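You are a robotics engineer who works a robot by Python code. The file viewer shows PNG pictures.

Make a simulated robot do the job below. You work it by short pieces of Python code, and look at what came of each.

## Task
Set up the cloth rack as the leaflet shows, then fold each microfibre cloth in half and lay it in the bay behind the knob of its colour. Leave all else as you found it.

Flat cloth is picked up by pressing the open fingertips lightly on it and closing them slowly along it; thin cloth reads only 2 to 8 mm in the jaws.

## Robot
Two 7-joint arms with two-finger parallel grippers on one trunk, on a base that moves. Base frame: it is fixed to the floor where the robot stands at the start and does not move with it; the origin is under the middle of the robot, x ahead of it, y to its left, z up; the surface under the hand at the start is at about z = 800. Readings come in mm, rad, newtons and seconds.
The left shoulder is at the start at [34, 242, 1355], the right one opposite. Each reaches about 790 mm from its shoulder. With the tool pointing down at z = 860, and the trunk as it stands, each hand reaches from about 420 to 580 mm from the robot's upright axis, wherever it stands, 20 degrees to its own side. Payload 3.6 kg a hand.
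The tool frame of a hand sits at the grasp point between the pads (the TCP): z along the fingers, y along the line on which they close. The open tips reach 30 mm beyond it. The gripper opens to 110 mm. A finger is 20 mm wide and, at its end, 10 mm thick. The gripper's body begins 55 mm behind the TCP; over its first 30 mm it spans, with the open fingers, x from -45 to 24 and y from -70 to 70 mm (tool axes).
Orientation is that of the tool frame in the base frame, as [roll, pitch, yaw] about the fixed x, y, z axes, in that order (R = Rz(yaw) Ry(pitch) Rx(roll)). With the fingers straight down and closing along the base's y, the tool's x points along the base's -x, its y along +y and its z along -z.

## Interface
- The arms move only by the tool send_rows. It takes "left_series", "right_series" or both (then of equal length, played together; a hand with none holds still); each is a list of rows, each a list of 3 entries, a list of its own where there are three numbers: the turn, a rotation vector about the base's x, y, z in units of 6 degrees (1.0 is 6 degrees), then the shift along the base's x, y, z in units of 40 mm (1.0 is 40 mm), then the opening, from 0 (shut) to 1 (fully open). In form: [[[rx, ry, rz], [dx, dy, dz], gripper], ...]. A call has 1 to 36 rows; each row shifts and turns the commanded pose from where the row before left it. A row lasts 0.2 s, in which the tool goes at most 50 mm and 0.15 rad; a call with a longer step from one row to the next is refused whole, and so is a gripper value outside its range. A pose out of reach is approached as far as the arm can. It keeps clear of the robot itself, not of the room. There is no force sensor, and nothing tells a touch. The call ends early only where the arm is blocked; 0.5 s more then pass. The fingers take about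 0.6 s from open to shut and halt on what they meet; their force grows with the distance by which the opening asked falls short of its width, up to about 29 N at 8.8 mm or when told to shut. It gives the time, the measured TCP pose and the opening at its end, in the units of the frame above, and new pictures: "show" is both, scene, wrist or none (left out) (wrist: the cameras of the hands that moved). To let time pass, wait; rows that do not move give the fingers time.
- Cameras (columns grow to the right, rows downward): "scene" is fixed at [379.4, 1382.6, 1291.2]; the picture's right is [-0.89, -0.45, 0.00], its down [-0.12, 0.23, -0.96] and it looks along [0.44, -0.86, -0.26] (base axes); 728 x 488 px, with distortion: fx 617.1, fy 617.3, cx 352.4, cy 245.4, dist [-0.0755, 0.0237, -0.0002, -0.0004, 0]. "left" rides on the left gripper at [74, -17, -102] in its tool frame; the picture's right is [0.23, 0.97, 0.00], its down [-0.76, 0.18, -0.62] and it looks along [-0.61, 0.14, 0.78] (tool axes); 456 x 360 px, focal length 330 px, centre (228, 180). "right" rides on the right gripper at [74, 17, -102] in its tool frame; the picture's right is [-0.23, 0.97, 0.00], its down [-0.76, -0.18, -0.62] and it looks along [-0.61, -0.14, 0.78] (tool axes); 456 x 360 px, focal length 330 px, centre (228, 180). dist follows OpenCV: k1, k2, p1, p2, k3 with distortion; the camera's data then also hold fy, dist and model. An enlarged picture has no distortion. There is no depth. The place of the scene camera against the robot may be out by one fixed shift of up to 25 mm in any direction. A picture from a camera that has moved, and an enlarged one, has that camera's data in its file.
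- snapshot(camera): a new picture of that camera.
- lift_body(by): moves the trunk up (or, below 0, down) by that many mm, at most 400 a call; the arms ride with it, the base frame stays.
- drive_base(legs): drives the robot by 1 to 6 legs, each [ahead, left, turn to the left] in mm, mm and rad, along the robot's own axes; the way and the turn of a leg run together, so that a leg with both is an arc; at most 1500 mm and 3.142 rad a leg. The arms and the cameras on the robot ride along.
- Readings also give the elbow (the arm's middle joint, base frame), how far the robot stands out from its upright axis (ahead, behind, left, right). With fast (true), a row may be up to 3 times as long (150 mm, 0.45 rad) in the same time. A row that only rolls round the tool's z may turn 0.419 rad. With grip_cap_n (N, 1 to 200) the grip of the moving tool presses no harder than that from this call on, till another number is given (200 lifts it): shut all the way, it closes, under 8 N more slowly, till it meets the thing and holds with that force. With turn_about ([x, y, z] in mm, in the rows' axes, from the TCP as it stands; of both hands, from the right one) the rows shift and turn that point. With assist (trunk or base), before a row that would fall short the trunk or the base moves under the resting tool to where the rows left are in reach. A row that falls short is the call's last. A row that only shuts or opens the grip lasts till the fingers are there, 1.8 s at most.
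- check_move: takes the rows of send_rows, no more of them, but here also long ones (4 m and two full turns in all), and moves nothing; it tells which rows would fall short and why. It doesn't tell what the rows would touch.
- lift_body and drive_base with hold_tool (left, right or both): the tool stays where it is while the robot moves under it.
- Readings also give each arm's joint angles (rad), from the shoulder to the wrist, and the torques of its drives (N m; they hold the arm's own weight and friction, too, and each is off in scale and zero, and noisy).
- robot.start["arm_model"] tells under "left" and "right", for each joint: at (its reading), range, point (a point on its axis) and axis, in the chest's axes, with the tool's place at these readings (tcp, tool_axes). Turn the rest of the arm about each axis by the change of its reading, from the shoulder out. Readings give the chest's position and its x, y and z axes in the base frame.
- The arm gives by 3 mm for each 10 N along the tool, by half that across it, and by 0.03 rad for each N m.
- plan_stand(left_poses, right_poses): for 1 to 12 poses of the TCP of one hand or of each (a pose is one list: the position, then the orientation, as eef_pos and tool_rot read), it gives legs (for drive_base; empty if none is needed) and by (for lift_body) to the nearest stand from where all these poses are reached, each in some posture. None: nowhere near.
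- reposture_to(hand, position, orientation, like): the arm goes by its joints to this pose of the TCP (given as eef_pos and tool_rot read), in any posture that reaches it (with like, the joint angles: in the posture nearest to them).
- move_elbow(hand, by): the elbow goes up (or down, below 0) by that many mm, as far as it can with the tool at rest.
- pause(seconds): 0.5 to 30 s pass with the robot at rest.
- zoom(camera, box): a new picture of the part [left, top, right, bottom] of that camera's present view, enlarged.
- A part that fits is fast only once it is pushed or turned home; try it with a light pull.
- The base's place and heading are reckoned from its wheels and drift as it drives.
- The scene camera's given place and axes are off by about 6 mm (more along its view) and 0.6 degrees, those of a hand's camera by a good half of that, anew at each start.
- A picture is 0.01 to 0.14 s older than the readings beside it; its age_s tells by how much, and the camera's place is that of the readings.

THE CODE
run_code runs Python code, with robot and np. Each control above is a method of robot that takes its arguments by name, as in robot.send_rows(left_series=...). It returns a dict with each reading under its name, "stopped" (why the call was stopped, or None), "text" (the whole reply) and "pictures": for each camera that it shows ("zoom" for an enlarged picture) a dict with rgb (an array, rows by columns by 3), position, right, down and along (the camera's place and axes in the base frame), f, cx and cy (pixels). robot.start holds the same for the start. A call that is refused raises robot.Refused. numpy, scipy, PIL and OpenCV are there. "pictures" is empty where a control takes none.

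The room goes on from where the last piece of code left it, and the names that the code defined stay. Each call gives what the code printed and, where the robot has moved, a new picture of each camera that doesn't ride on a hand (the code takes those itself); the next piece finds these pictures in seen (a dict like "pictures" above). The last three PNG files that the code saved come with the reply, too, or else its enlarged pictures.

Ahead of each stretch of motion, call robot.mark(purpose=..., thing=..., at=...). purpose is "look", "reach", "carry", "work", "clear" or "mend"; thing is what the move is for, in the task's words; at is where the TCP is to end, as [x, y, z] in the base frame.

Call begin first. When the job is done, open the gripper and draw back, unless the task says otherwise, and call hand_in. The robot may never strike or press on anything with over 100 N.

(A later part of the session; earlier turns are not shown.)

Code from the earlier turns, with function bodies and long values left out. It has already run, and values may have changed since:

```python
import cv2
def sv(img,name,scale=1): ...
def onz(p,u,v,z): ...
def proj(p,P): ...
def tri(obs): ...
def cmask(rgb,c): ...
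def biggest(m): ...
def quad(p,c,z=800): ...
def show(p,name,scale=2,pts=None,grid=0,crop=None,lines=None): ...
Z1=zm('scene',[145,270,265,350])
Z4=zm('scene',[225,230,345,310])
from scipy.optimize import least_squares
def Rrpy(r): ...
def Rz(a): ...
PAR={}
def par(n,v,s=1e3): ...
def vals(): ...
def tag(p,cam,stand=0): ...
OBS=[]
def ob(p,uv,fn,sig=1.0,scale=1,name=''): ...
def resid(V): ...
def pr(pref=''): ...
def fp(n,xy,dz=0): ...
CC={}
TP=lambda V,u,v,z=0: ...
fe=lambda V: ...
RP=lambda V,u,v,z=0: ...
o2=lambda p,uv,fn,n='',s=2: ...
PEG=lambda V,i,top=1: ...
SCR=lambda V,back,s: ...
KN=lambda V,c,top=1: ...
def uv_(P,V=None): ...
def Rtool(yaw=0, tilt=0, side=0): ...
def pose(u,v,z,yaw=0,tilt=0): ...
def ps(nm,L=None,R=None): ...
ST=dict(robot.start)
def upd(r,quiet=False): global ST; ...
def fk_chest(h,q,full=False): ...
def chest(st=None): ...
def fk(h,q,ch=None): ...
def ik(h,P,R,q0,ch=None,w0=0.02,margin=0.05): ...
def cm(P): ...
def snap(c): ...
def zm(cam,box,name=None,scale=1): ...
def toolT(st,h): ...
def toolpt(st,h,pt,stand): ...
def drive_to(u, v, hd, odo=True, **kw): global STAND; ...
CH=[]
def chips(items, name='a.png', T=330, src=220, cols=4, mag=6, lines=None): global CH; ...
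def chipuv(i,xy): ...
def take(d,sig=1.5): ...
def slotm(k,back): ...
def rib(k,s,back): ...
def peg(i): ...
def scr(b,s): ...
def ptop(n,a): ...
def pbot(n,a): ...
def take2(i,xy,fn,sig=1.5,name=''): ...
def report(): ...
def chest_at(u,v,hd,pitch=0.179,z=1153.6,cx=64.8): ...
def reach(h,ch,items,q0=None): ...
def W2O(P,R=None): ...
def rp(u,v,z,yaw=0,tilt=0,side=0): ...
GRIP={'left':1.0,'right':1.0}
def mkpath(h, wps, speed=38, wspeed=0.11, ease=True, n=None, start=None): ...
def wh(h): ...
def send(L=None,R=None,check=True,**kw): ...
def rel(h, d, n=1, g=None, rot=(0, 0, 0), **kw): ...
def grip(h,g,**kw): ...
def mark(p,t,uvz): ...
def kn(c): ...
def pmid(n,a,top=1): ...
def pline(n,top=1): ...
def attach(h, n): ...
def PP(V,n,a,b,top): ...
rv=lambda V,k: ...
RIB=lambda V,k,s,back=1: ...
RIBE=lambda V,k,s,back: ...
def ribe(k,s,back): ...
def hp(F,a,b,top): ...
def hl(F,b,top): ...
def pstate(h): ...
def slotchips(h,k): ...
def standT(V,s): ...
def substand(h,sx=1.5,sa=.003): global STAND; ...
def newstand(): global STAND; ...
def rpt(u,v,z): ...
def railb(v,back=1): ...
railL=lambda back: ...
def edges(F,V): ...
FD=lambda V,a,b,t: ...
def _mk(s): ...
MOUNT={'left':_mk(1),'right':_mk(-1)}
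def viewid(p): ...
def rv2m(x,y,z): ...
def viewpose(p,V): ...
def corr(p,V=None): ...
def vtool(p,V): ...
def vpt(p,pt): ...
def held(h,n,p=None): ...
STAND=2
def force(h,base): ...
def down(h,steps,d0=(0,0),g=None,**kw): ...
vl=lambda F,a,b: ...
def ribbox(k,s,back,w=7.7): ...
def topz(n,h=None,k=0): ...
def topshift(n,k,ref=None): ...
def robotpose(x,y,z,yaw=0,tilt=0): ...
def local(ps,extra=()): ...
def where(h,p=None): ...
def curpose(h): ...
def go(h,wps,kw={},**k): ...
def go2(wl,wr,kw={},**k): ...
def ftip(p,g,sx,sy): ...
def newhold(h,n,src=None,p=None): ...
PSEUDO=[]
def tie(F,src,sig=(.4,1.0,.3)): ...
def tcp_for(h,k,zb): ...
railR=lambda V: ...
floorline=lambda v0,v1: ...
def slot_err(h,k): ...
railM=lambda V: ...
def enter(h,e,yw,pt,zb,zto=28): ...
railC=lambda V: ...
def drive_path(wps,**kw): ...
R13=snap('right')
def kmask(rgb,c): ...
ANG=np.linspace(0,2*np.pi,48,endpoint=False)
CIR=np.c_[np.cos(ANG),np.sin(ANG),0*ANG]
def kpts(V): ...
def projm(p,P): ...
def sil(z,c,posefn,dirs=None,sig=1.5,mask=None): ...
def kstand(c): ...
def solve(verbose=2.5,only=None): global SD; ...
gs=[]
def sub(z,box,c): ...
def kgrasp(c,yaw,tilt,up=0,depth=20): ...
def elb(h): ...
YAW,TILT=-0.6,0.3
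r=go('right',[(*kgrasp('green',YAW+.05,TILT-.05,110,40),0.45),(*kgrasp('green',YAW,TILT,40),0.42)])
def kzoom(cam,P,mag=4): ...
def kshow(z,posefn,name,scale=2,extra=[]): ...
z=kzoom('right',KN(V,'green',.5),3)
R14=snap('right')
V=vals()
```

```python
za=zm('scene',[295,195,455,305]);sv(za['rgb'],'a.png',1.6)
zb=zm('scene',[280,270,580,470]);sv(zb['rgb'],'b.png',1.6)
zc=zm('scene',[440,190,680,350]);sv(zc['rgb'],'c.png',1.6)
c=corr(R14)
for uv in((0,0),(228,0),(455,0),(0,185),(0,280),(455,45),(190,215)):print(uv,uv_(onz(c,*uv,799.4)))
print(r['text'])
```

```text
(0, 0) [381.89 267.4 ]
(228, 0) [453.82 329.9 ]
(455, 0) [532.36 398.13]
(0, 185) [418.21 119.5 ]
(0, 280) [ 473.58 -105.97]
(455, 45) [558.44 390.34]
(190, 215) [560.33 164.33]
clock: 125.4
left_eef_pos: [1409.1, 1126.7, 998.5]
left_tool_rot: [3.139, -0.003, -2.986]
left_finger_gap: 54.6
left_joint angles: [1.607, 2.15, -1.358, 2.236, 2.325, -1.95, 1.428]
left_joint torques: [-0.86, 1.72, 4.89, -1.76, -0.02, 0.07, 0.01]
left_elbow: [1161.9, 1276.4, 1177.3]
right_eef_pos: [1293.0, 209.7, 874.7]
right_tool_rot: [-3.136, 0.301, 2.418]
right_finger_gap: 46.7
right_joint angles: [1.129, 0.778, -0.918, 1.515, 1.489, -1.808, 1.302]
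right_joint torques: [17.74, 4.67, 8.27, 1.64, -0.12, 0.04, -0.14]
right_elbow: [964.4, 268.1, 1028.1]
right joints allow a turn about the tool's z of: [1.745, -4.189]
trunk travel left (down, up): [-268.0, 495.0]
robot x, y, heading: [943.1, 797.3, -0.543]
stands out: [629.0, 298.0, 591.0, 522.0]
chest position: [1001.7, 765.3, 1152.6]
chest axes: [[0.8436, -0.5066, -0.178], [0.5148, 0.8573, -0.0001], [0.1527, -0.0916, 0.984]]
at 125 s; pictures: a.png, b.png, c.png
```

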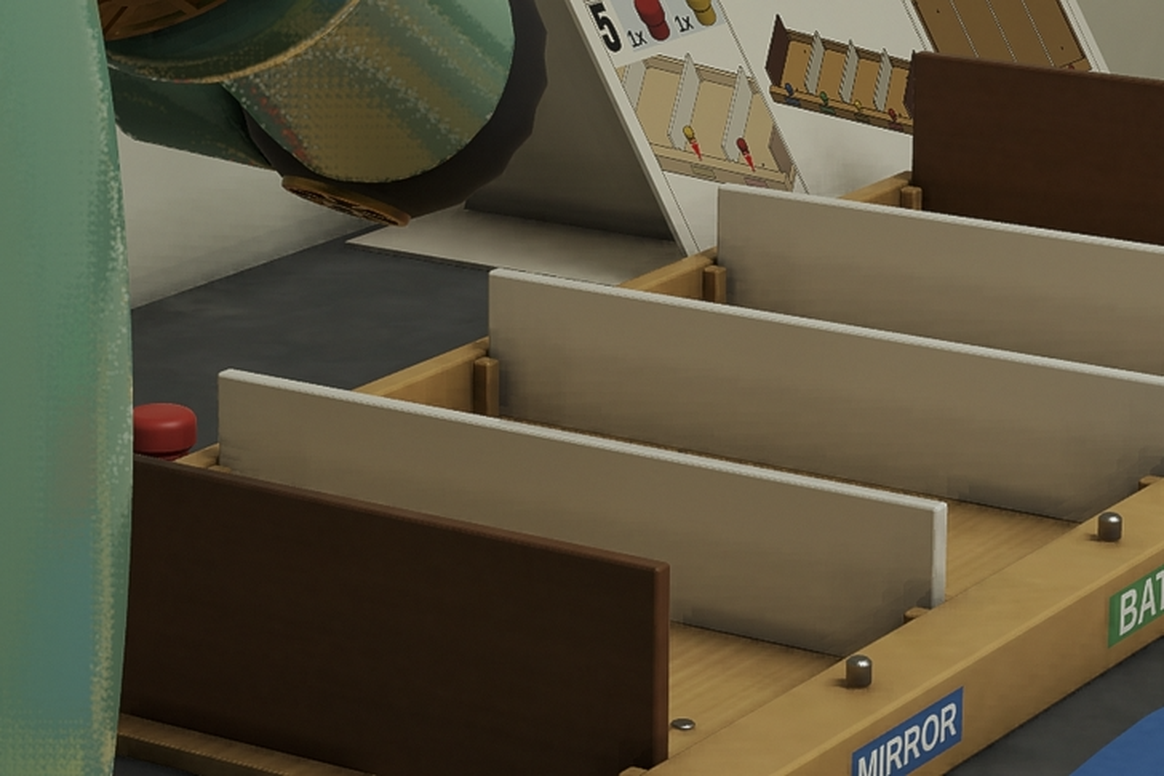

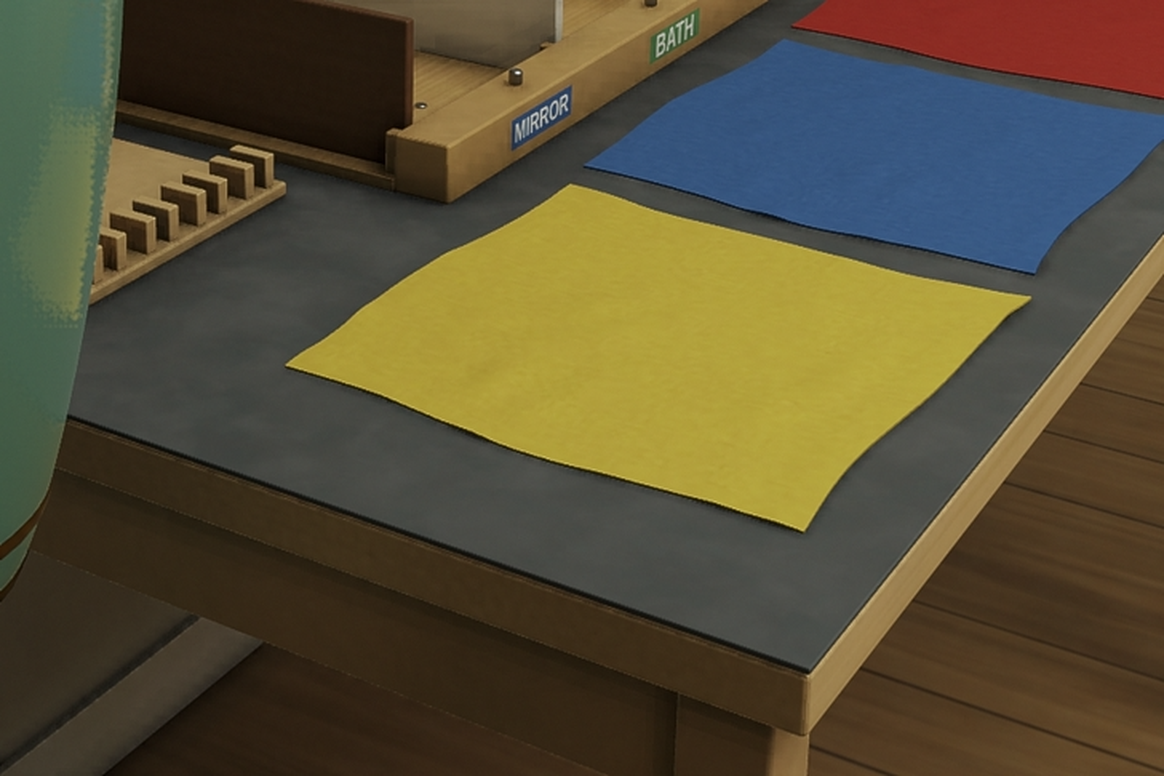

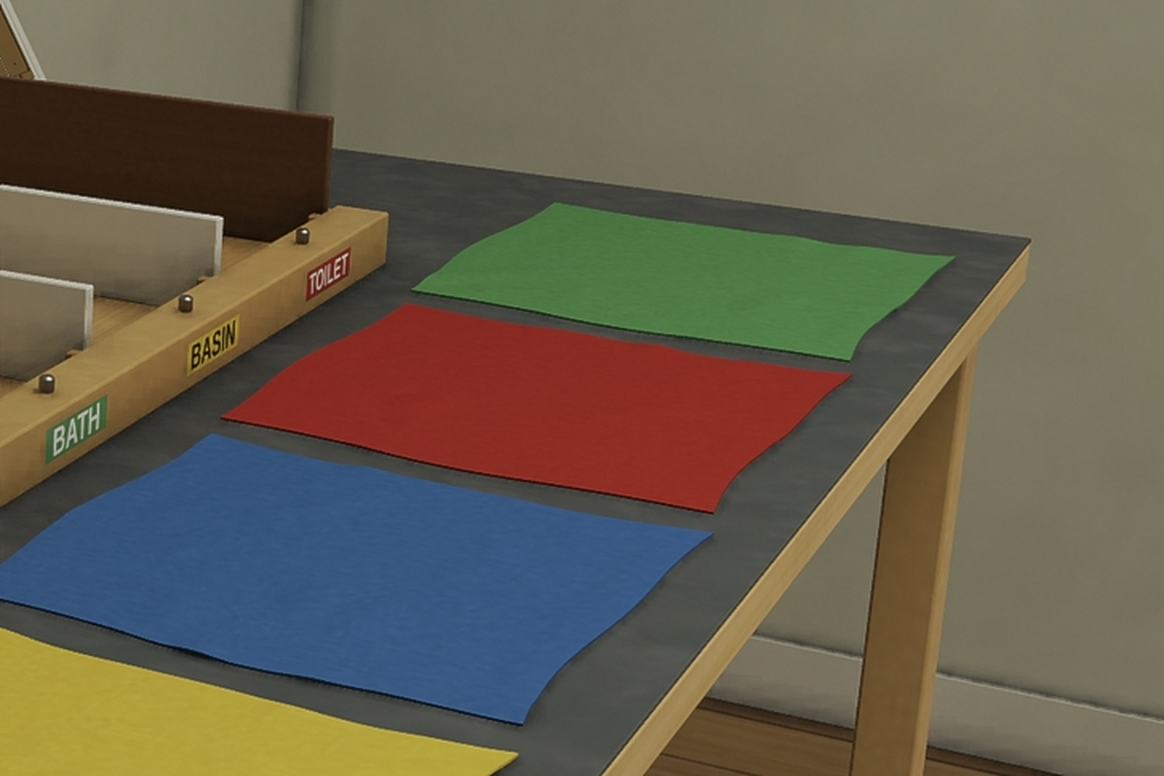

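```python
mark('look','green knob',(350,400,200))
r=go('right',[(*rp(440,325,140,-.5,.22),0.42),(*rp(350,400,200,-.2,.08),0.42)]);elb('right')
R15=snap('right');V=vals();show(corr(R15),'a.png',2.5,pts=[KN(V,c) for c in('green','red','yellow','blue')])
```

```text
t=127.4 rows 8   chest z 1152.6
right uvz 350.3 400.2 201.8  yaw -0.2048 tilt 0.0852 side 0.0040 gap 46.7 q [ 1.42  1.07 -1.04  2.04  2.29 -2.25  1.51]
   elbow uvz [ 81. 292.] 310
at 127 s; pictures: scene, a.png
```

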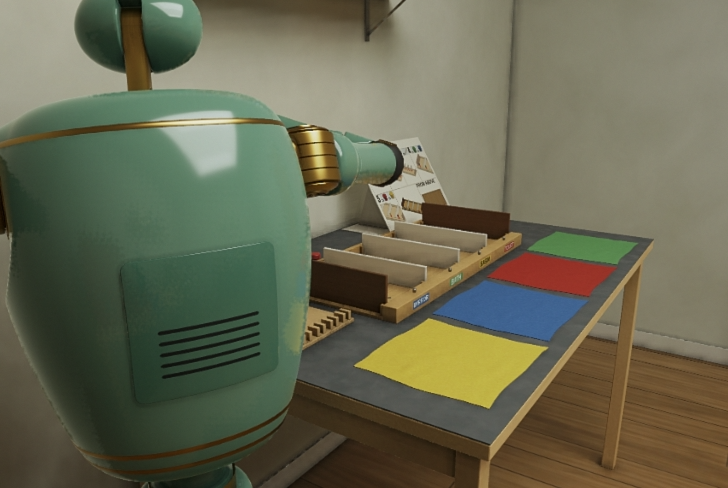

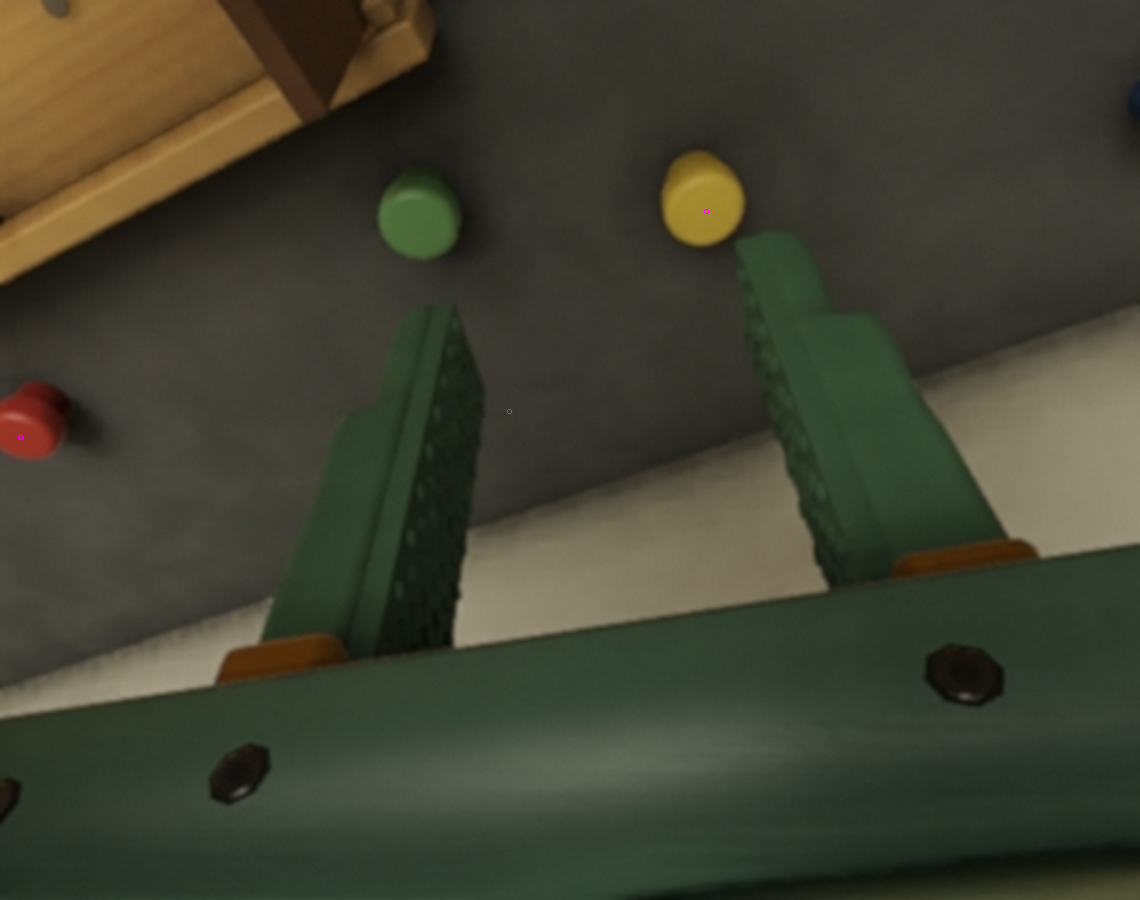

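```python
def freeze_old():
    # drop all but recent observations from the fit; keep the values, with tight priors
    OBS[:]=[];PSEUDO[:]=[]
freeze_old()
def newknob(c,z):
    m=kmask(z['rgb'],c);ys,xs=np.nonzero(m);P=onz(corr(z),xs.mean(),ys.mean(),vals()['zt']+15)
    PAR['K'+c+'_x']=[P[0],P[0],1e3];PAR['K'+c+'_y']=[P[1],P[1],1e3]
V=vals();P=onz(corr(R15),419/2.5,215/2.5,V['zt']+20)
zg=kzoom('right',P,5);newknob('green',zg);zy=kzoom('right',KN(V,'yellow',.7),5)
g1,_=sil(zg,'green',kstand('green'));g2,_=sil(zy,'yellow',kstand('yellow'))
ob(R15,(434,60),lambda V:RP(V,V['R_ub']+V['R_tb'],V['R_W']/2,V['R_hr']),1,2.5)
solve(3,only=[k for k in PAR if k.startswith(('Kgreen',R15['view'] if 'view' in R15 else viewid(R15)))]);V=vals();print(uv_(KN(V,'green')),g1(V).round(1),g2(V).round(1))
def boxpts(x,y,z,n=7):
    g=np.stack(np.meshgrid(*[np.linspace(*a,max(2,int(abs(a[1]-a[0])/n)+1)) for a in(x,y,z)]),-1).reshape(-1,3);return g
def handpts(h,gap):
    s=1 if h=='right' else -1;pn,Bn=MOUNT[h]
    cam=boxpts((-17,17),(-17,17),(-32,6))@Bn.T+pn
    a=np.linspace(0,2*np.pi,24);wr=np.vstack([np.c_[44*np.cos(a),44*np.sin(a),0*a+z] for z in np.linspace(-115,-220,10)])
    parts=dict(body=boxpts((-25,25),(-max(64,gap/2+17),max(64,gap/2+17)),(-115,-55)),box=boxpts((-46,-24),(-28,28),(-118,-74)),cam=cam,wrist=wr)
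    parts['fingers']=np.vstack([boxpts((-10,10),(sg*gap/2,sg*(gap/2+10)),(5,30),5) for sg in(-1,1)]+[boxpts((-11,11),(sg*gap/2,sg*(gap/2+16)),(-45,5),5) for sg in(-1,1)]+[boxpts((-13,13),(sg*gap/2,sg*(gap/2+20)),(-55,-44),5) for sg in(-1,1)])
    return parts
def obstacles(knobs=()):
    B={'rail_f':([0,-359,0],[34,359,34]),'rail_b':([323.5,-359,0],[334.5,359,34]),'wall':([568,-2000,-800],[700,2000,900]),'table':([-321,-644,-30],[562,654,0]),'floor':([0,-359,0],[334,359,8]),'holder':([90,398,0],[268,604,30])}
    for k in range(5):B['panel%d'%k]=([34,(2-k)*172-4,0],[324,(2-k)*172+4,92 if k in(0,4) else 65])
    for i in knobs:B['knob%d'%i]=([3,(1.5-i)*172-13.5,34],[30.5,(1.5-i)*172+13.5,59])
    return B
def clear(h,uvz,R,gap,knobs=(),lim=25):
    Rr=Rz(-PAR['R_a'][0])@R;out=[]
    for n,p in handpts(h,gap).items():
        W=p@Rr.T+uvz
        for k,(lo,hi) in obstacles(knobs).items():
            d=np.linalg.norm(np.maximum(np.maximum(np.array(lo)-W,W-np.array(hi)),0),axis=1).min()
            if d<lim:out.append('%s-%s %.0f'%(n,k,d))
    return out
u,v=uv_(KN(V,'green'))
for yw in(-.4,-.6,-.8):
    for t in(.15,.3):
        R=Rtool(yw,t);Rr=Rz(-V['R_a'])@R;print(yw,t,clear('right',np.array([u,v,18])-20*Rr[:,2],R,44))
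```

```text
rms 2.977
  big  right [-4.03 -1.21]
[384.44 324.42] [-1.4 -1.9 -0.7 -0.6 -0.3 -0.9 -0.7 -1.2 -1.5 -0.3 -0.1 -1.3 -0.7 -1.2  0.1 -0.5] [-0.1  0.4  1.   0.8  0.6  0.3 -0.3 -0.6  0.9  0.4  0.4  0.   0.1 -0.   1.5 -0.5]
-0.4 0.15 ['fingers-rail_b 22', 'fingers-table 7']
-0.4 0.3 ['body-panel0 12', 'cam-panel0 22', 'fingers-rail_b 19', 'fingers-table 5']
-0.6 0.15 ['body-panel0 22', 'fingers-rail_b 17', 'fingers-table 7']
-0.6 0.3 ['body-panel0 9', 'fingers-rail_b 14', 'fingers-table 5', 'fingers-panel0 24']
-0.8 0.15 ['body-panel0 17', 'fingers-rail_b 13', 'fingers-table 7', 'fingers-floor 21']
-0.8 0.3 ['body-panel0 6', 'fingers-rail_b 11', 'fingers-table 5', 'fingers-floor 22', 'fingers-panel0 19']
at 127 s; pictures: 734_zoom.png, 736_zoom.png
```

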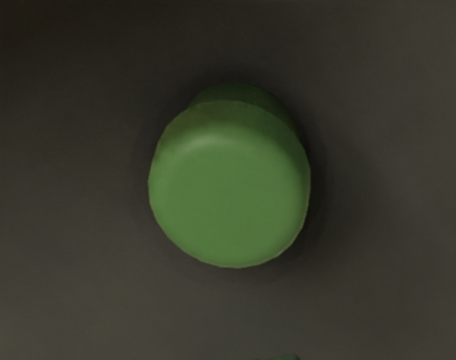

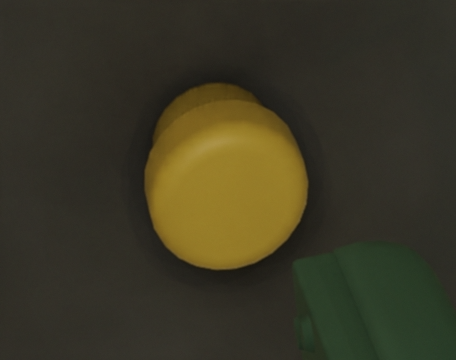

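```python
YAW,TILT=-0.45,0.12
robot.mark(purpose='reach',thing='green knob',at=[float(x) for x in kgrasp('green',YAW,TILT)[0]])
r=go('right',[(*kgrasp('green',YAW,TILT,100),0.42),(*kgrasp('green',YAW,TILT,32),0.4)],speed=32);elb('right')
R16=snap('right');V=vals()
z=kzoom('right',KN(V,'green',.5),3);kshow(z,kstand('green'),'a.png')
```

```text
t=129.5 rows 8   chest z 1152.8
right uvz 381.4 325.2 68.3  yaw -0.4439 tilt 0.1120 side -0.0063 gap 44.3 q [ 1.06  0.99 -0.93  1.72  1.76 -1.91  1.24]
   elbow uvz [ 75. 308.] 243
at 129 s; pictures: scene, a.png
```

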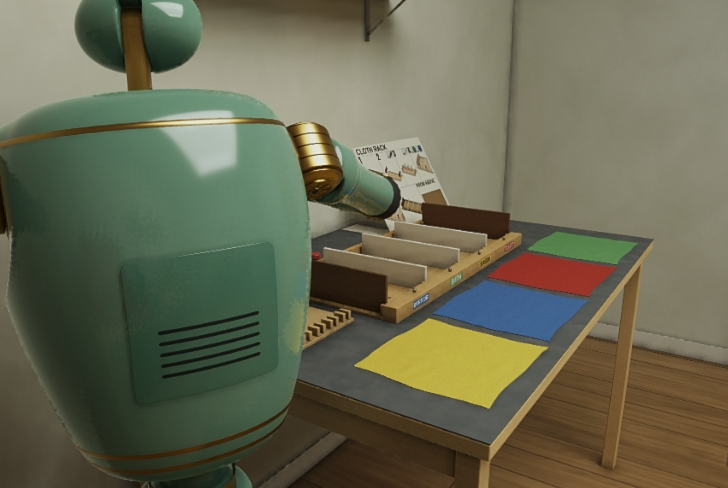

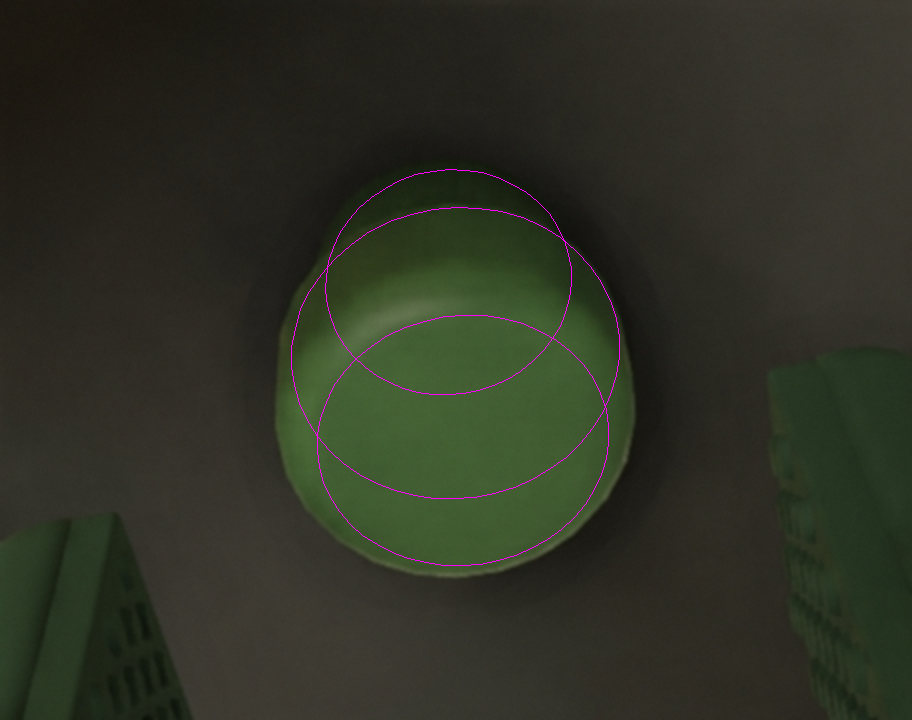

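```python
r=go('right',[(*kgrasp('green',YAW,TILT,0),0.36)],speed=18)
r=grip('right',0.0)
def kheld_new(h,c,p):
    V=vals();T,R=vtool(p,V);q=R.T@(KN(V,c,0)+[0,0,18]-T);a=R.T@np.array([0,0,1.]);k='G'+c
    for n,v,s in(('x',q[0],2),('y',0,.3),('z',q[2],1.0),('p',np.arctan2(a[0],-a[2]),.01),('r',0,.005)):PAR[k+'_'+n]=[v,v,s]
def kheld(c,p):
    k='G'+c;viewid(p)
    def fn(V):
        T,R=vtool(p,V);Rk=R@rv2m(0,-V[k+'_p'],0)@rv2m(V[k+'_r'],0,0)@np.diag([-1.,1,-1])
        return T+R@np.array([V[k+'_x'],V[k+'_y'],V[k+'_z']])-18*Rk[:,2],Rk
    return fn
R17=snap('right');kheld_new('right','green',R17);KF=kheld('green',R17);V=vals();print(KF(V),KN(V,'green',0));pr('Ggreen')
zk=kzoom('right',KF(V)[0]+[0,0,13],2.8);kshow(zk,KF,'a.png')
```

```text
t=130.6 rows 4   chest z 1152.6
right uvz 382.2 324.2 38.5  yaw -0.4513 tilt 0.1166 side 0.0068 gap 40.1 q [ 0.98  0.96 -0.9   1.68  1.68 -1.83  1.18]
t=131.2 rows 1   chest z 1152.6
right uvz 382.8 324.2 37.7  yaw -0.4525 tilt 0.1163 side 0.0064 gap 25.8 q [ 0.98  0.96 -0.9   1.68  1.68 -1.83  1.18]
(array([1208.17,  229.46,  799.3 ]), array([[ 0.84,  0.55, -0.  ],
       [-0.55,  0.84, -0.01],
       [-0.  ,  0.01,  1.  ]])) [1208.53  230.01  799.31]
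Ggreen_x=0.8743±0; Ggreen_y=0±0; Ggreen_z=19.7±0.0; Ggreen_p=-0.1163±0; Ggreen_r=0±0
at 131 s; pictures: scene, a.png
```

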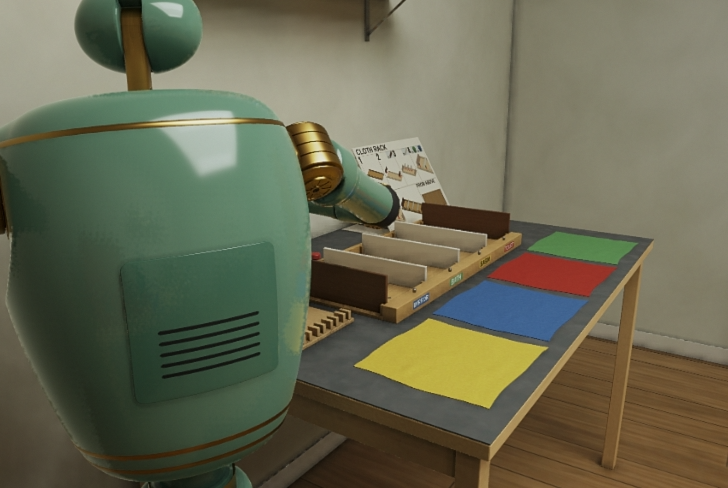

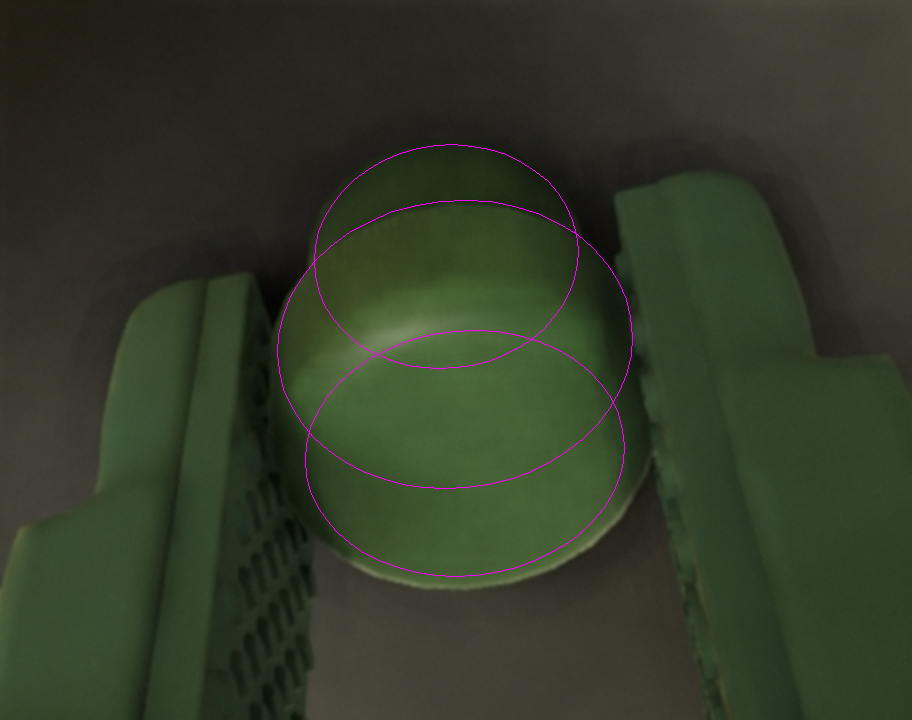

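```python
def kplace(h,c,i,zb,yaw):
    # tool pose that puts the held knob upright over peg i, its underside zb above the rail
    V=vals();k='G'+c;R=Rtool(yaw,-V[k+'_p']);C=PEG(V,i,0)+[0,0,zb+18]
    return W2O(C-R@np.array([V[k+'_x'],V[k+'_y'],V[k+'_z']]),R)
YAW2=-1.3
robot.mark(purpose='carry',thing='green knob',at=[float(x) for x in kplace('right','green',1,0,YAW2)[0]])
r=go('right',[(*rp(383,324,100,YAW,TILT),0),(*rp(350,305,150,-.55,TILT),0),(*rp(90,130,150,-1.15,TILT),0),(*kplace('right','green',1,34,YAW2),0)],speed=40);elb('right')
R18=snap('right');KF=kheld('green',R18);V=vals()
def ktop(KF):return lambda V:KF(V)[0]+KF(V)[1][:,2]*V['K_h']
def kbot(KF):return lambda V:KF(V)[0]
show(corr(R18),'a.png',2,pts=[PEG(V,i) for i in range(4)])
chips([('right','peg1',peg(1)),('right','peg2',peg(2)),('scene','peg1',peg(1)),('scene','knob',kbot(KF))],'b.png')
zk=kzoom('right',KF(V)[0]+[0,0,5],2.5);kshow(zk,KF,'c.png')
```

```text
t=135.0 rows 16   chest z 1152.6
right uvz 16.8 87.9 106.6  yaw -1.3019 tilt 0.1182 side -0.0023 gap 25.8 q [ 0.94  1.88 -1.27  1.42  2.17 -1.22  0.76]
   elbow uvz [-132.  338.] 408
at 135 s; pictures: scene, a.png, b.png, c.png
```

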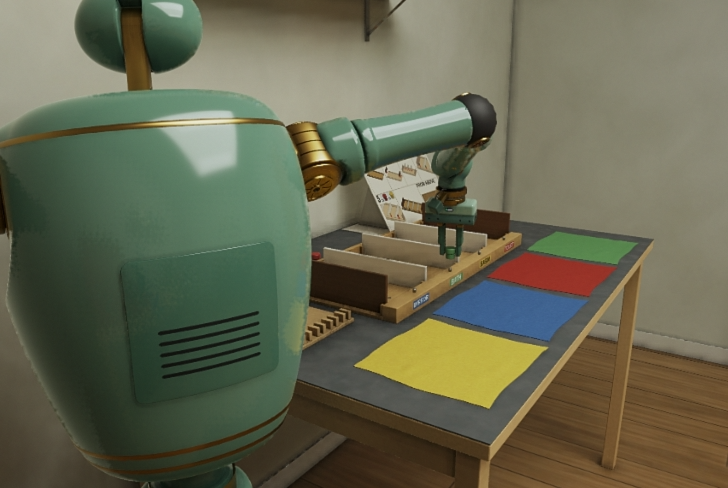

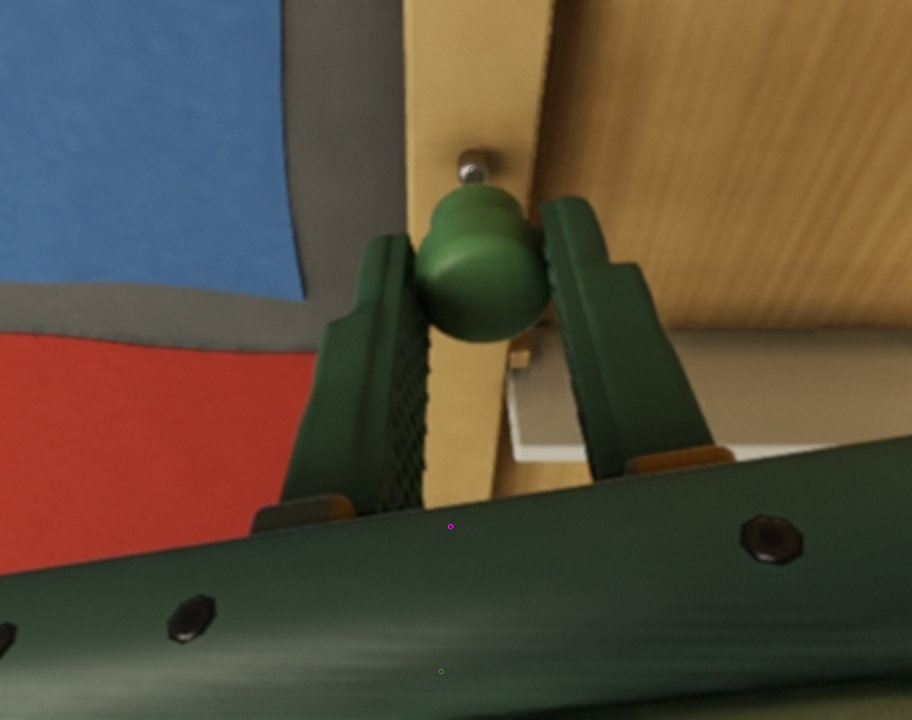

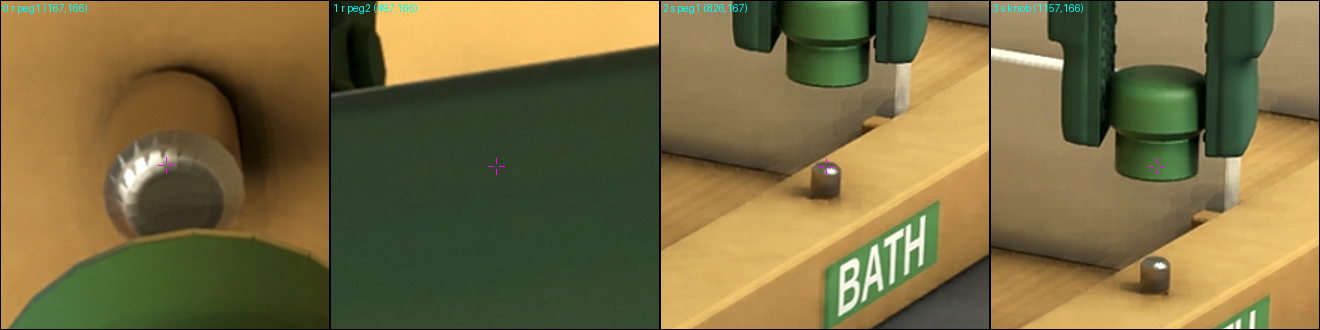

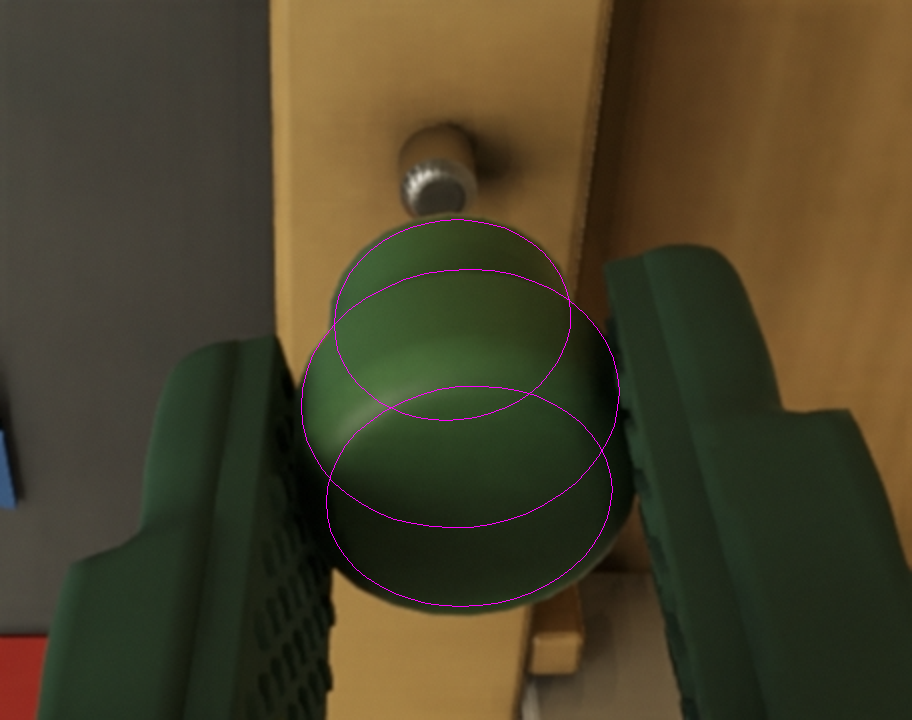

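```python
freeze_old()
take({0:(174,200)});take2(3,(1156.5,169),kbot(KF),1.5)
def kedge(z,KF,xy,ang,scale=2,sig=1.5):
    # one outline point with its outward direction (degrees, picture axes)
    uv=(np.array(xy,float)+.5)/scale-.5;d=np.array([np.cos(np.radians(ang)),np.sin(np.radians(ang))]);viewid(z)
    def g(V):
        P,R=KF(V);return np.array([((projm(corr(z,V),kpts(V)@R.T+P)@d).max()-uv@d)/sig])
    PSEUDO.append(g)
kedge(zk,KF,(455,213),270);kedge(zk,KF,(465,615),90);kedge(zk,KF,(634,492),0,sig=3)
def kfit(h,c,p,i):
    for a in'xy':PAR[p['view']+a][2]=2.5
    solve(3,only=[k for k in PAR if k.startswith(('G'+c,p['view']))]);V=vals();P,R=kheld(c,p)(V)
    e=Rz(-V['R_a'])@(PEG(V,i,0)-P);print('peg minus knob underside (u,v,z)',e,'knob axis',Rz(-V['R_a'])@R[:,2]*100,'view',[round(V[p['view']+a],2) for a in'xyz']);pr('G'+c);return e
e=kfit('right','green',R18,1)
```

```text
rms 0.345
peg minus knob underside (u,v,z) [  0.42  -3.01 -34.96] knob axis [  0.25   0.07 100.  ] view [-0.28, 1.91, -0.39]
Ggreen_x=1.6±0.5; Ggreen_y=-0.09137±0.24; Ggreen_z=19.1±0.7; Ggreen_p=-0.118±0.01; Ggreen_r=0.0003712±0.005
at 135 s; pictures: none, as the robot has not moved
```

```python
def kdown(h,e,zto):
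    Rs,_=standT(vals(),STAND);M=Rs.T@Rz(PAR['R_a'][0]);tot=-e[2]-zto;rows=[]
    for s,f in zip([.14,.26,.24,.16,.11,.09],[.5,.5,0,0,0,0]):
        d=M@np.array([e[0]*f,e[1]*f,-s*tot]);rows.append([[0.,0.,0.],[float(x) for x in d/40],GRIP[h]])
    return send(**{'L' if h=='left' else 'R':rows})
tb=ST['right_joint torques']
robot.mark(purpose='work',thing='green knob',at=[float(x) for x in kplace('right','green',1,0,YAW2)[0]])
r=kdown('right',e,5.0);force('right',tb)
R19=snap('right');KF=kheld('green',R19)
chips([('scene','peg1',peg(1)),('right','knob',kbot(KF))],'b.png',T=500,src=150)
```

```text
t=136.4 rows 6   chest z 1155.5
right uvz 17.7 85.0 81.1  yaw -1.3023 tilt 0.1216 side 0.0013 gap 25.8 q [ 0.93  1.83 -1.32  1.38  2.15 -1.14  0.72]
   push (u,v,z) N [ -0.3  -1.6 -11.7] dtau [-1.87 -3.67 -3.49  0.16 -0.01 -0.07  0.  ]
at 136 s; pictures: scene, b.png
```

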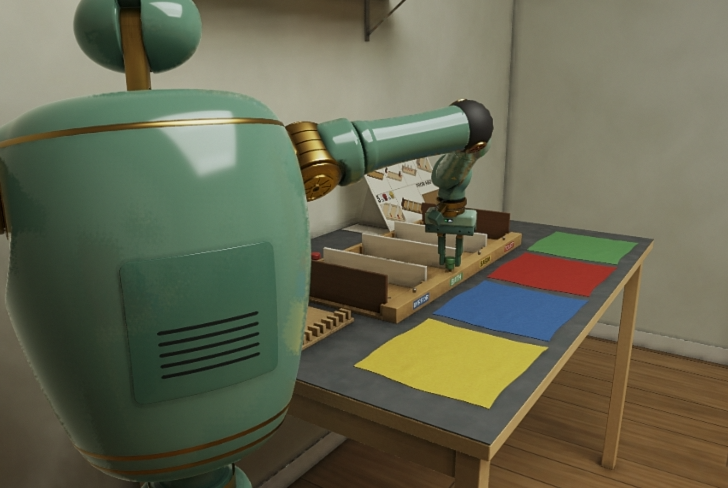

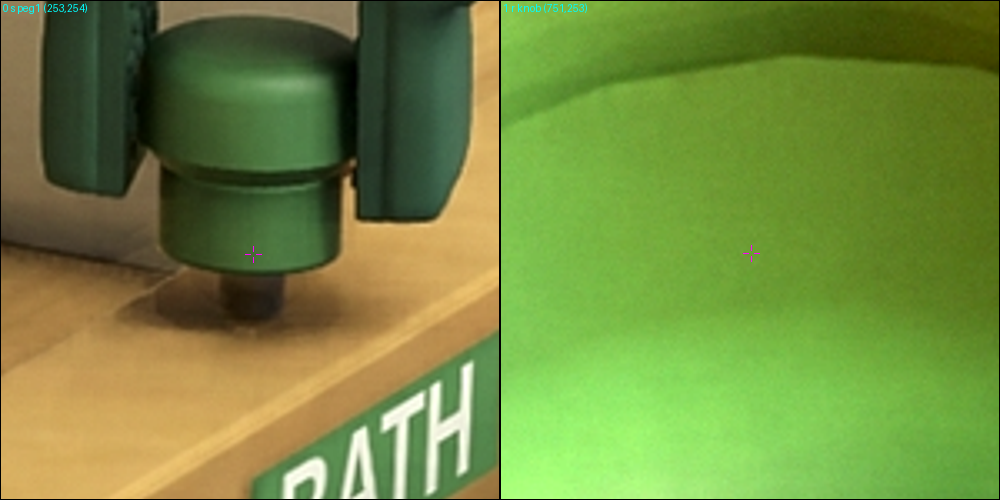

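```python
V=vals()
W2c=lambda V:RP(V,35,4,V['R_hf']+V['P_hW'])
pts=[RIBE(V,2,1,0),RIB(V,2,1,0),CC['blue',1](V),RP(V,0,100,34),RP(V,34,100,34),RP(V,60,4,8),RP(V,100,4,8)]
show(corr(R19),'a.png',2.5,pts=pts);show(corr(R18),'b.png',2.5,pts=pts)
```

```text
at 136 s; pictures: a.png, b.png
```

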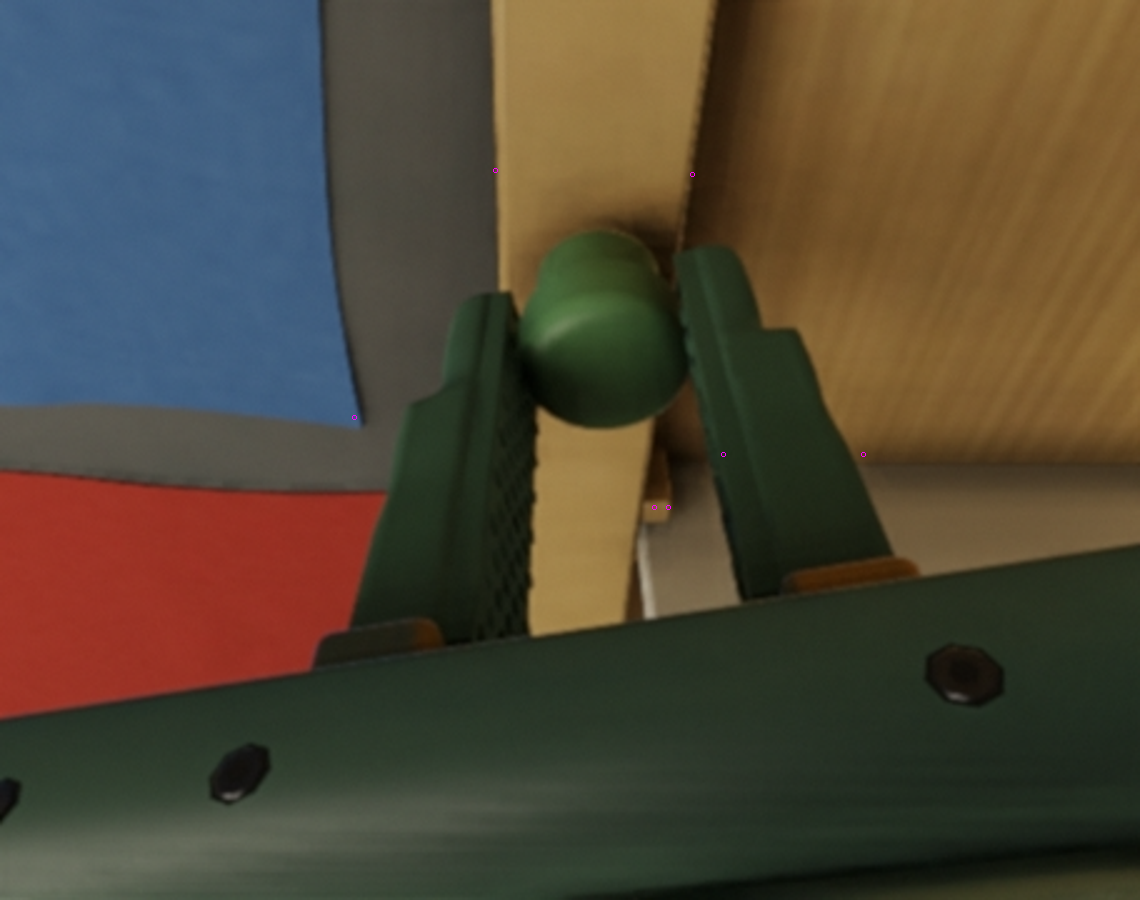

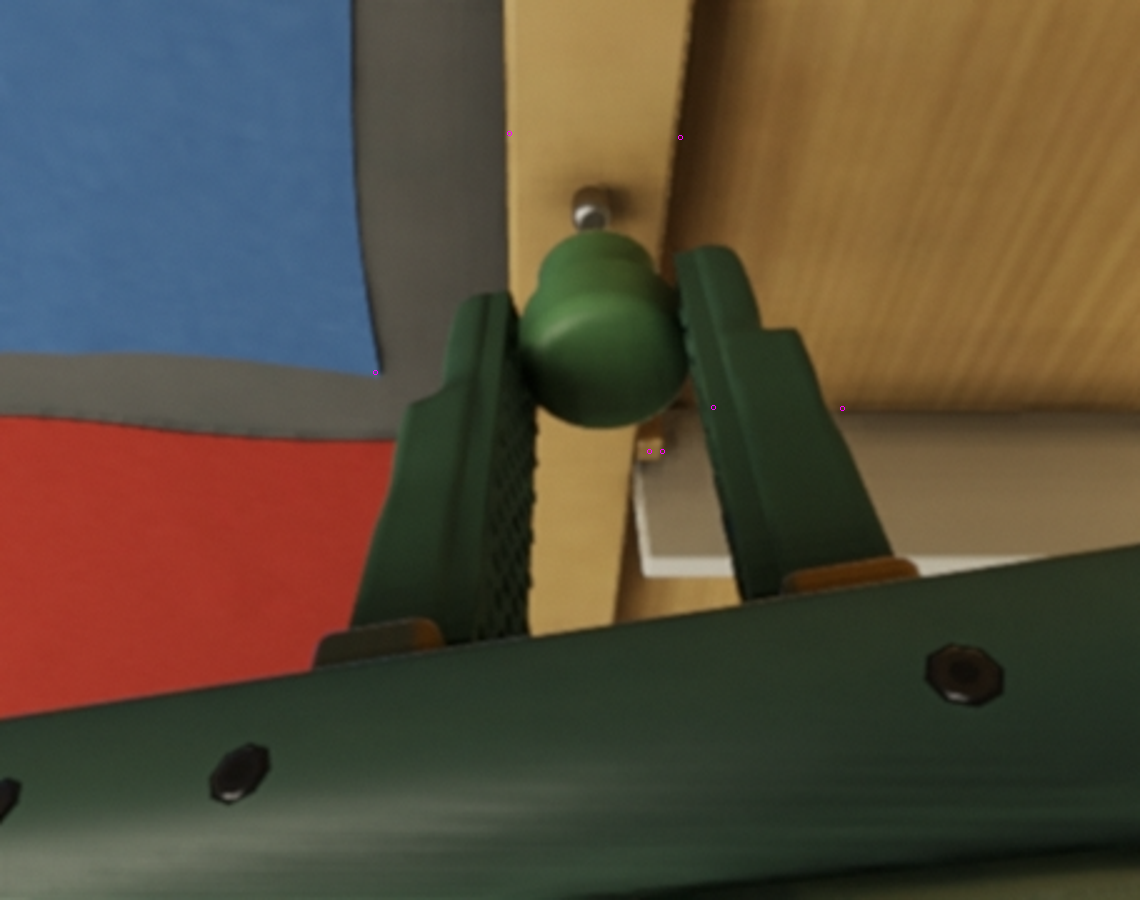

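```python
V=vals();c18=corr(R18);sc=lambda xy:(np.array(xy)+.5)/2.5-.5
A=onz(c18,*sc((381,376)),V['zt']+2);B=onz(c18,*sc((650,450)),V['zt']+31.3);C1=onz(c18,*sc((880,412)),V['zt']+8);C2=onz(c18,*sc((1120,411)),V['zt']+8)
print(uv_(A),uv_(B),uv_(C1),uv_(C2))
ob(R19,(362,429),lambda V:A,.4,2.5);ob(R19,(656,511),lambda V:B,.4,2.5);ob(R19,(900,463),lambda V:(C1,C2),.4,2.5);ob(R19,(1120,462),lambda V:(C1,C2),.4,2.5)
take2(0,(251.5,246),kbot(KF),1.0)
e=kfit('right','green',R19,1)
zs=zm('scene',[425,245,485,285]);sv(zs['rgb'],'a.png',1.6)
```

```text
[-40.44  10.07] [37.8  9. ] [112.13   2.8 ] [188.01   4.14]
rms 0.531
peg minus knob underside (u,v,z) [-0.63  0.19 -9.28] knob axis [ -0.15   0.32 100.  ] view [-0.31, 1.73, -0.52]
Ggreen_x=1.5±0.4; Ggreen_y=-0.173±0.23; Ggreen_z=19.1±0.5; Ggreen_p=-0.1179±0.01; Ggreen_r=0.0009547±0.0049
at 136 s; pictures: a.png
```

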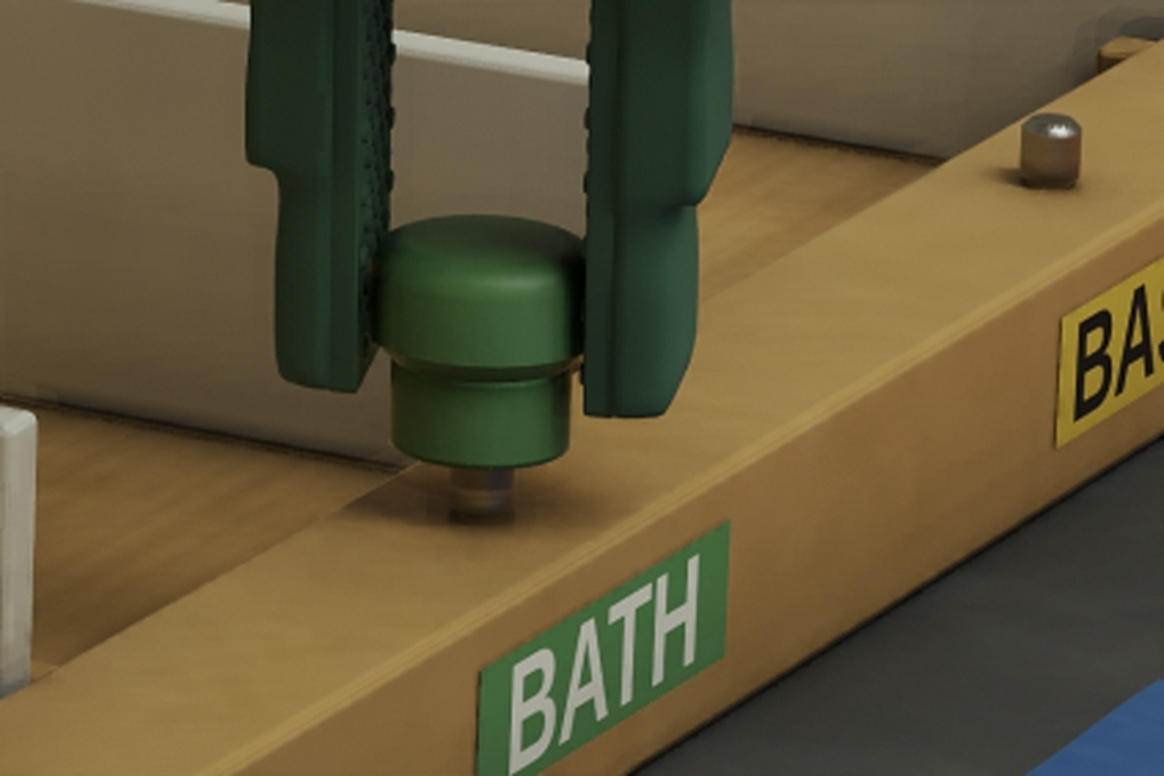

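```python
r=down('right',[2,2,0],(-0.4,0.1));force('right',tb)
zs=zm('scene',[425,245,485,285]);sv(zs['rgb'],'a.png',1.6)
```

```text
t=137.3 rows 3   chest z 1155.1
right uvz 16.5 85.8 72.3  yaw -1.3045 tilt 0.1207 side 0.0021 gap 25.8 q [ 0.93  1.82 -1.34  1.37  2.15 -1.11  0.7 ]
   push (u,v,z) N [-0.9 -0.7 -3.4] dtau [-0.09 -0.77 -1.54 -0.3  -0.14 -0.14 -0.03]
at 137 s; pictures: scene, a.png
```

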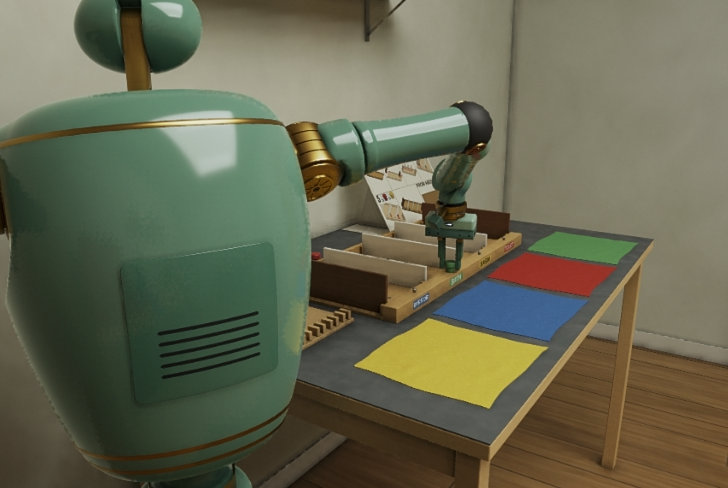

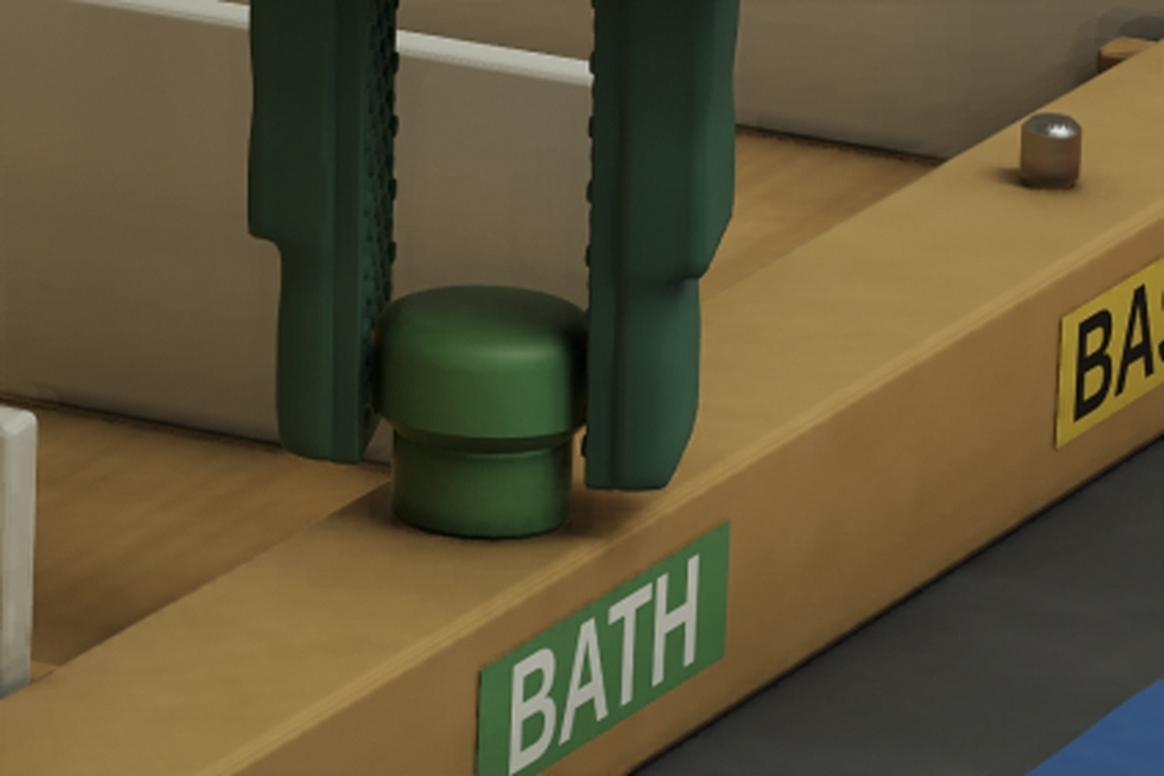

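```python
r=down('right',[4,3,0]);force('right',tb)
zs=zm('scene',[435,252,471,276]);sv(zs['rgb'],'a.png',1)
r=down('right',[-4,-3,-2.5,0]);force('right',tb)
zs2=zm('scene',[435,252,471,276]);sv(np.hstack([zs['rgb'],zs2['rgb']]),'a.png',1)
```

```text
t=138.0 rows 3   chest z 1154.8
right uvz 17.0 85.0 72.3  yaw -1.3042 tilt 0.1243 side 0.0035 gap 25.8 q [ 0.93  1.82 -1.34  1.37  2.15 -1.1   0.7 ]
   push (u,v,z) N [ -2.7  -1.6 -21.7] dtau [-4.3  -5.61 -7.67  0.82 -0.17 -0.44 -0.06]
t=138.8 rows 4   chest z 1154.7
right uvz 16.2 86.0 72.8  yaw -1.3028 tilt 0.1175 side 0.0021 gap 25.8 q [ 0.93  1.83 -1.34  1.38  2.15 -1.11  0.71]
   push (u,v,z) N [-2.  -0.6  4.7] dtau [ 1.25  2.62  0.14 -1.03 -0.34 -0.14 -0.07]
at 139 s; pictures: scene, a.png
```

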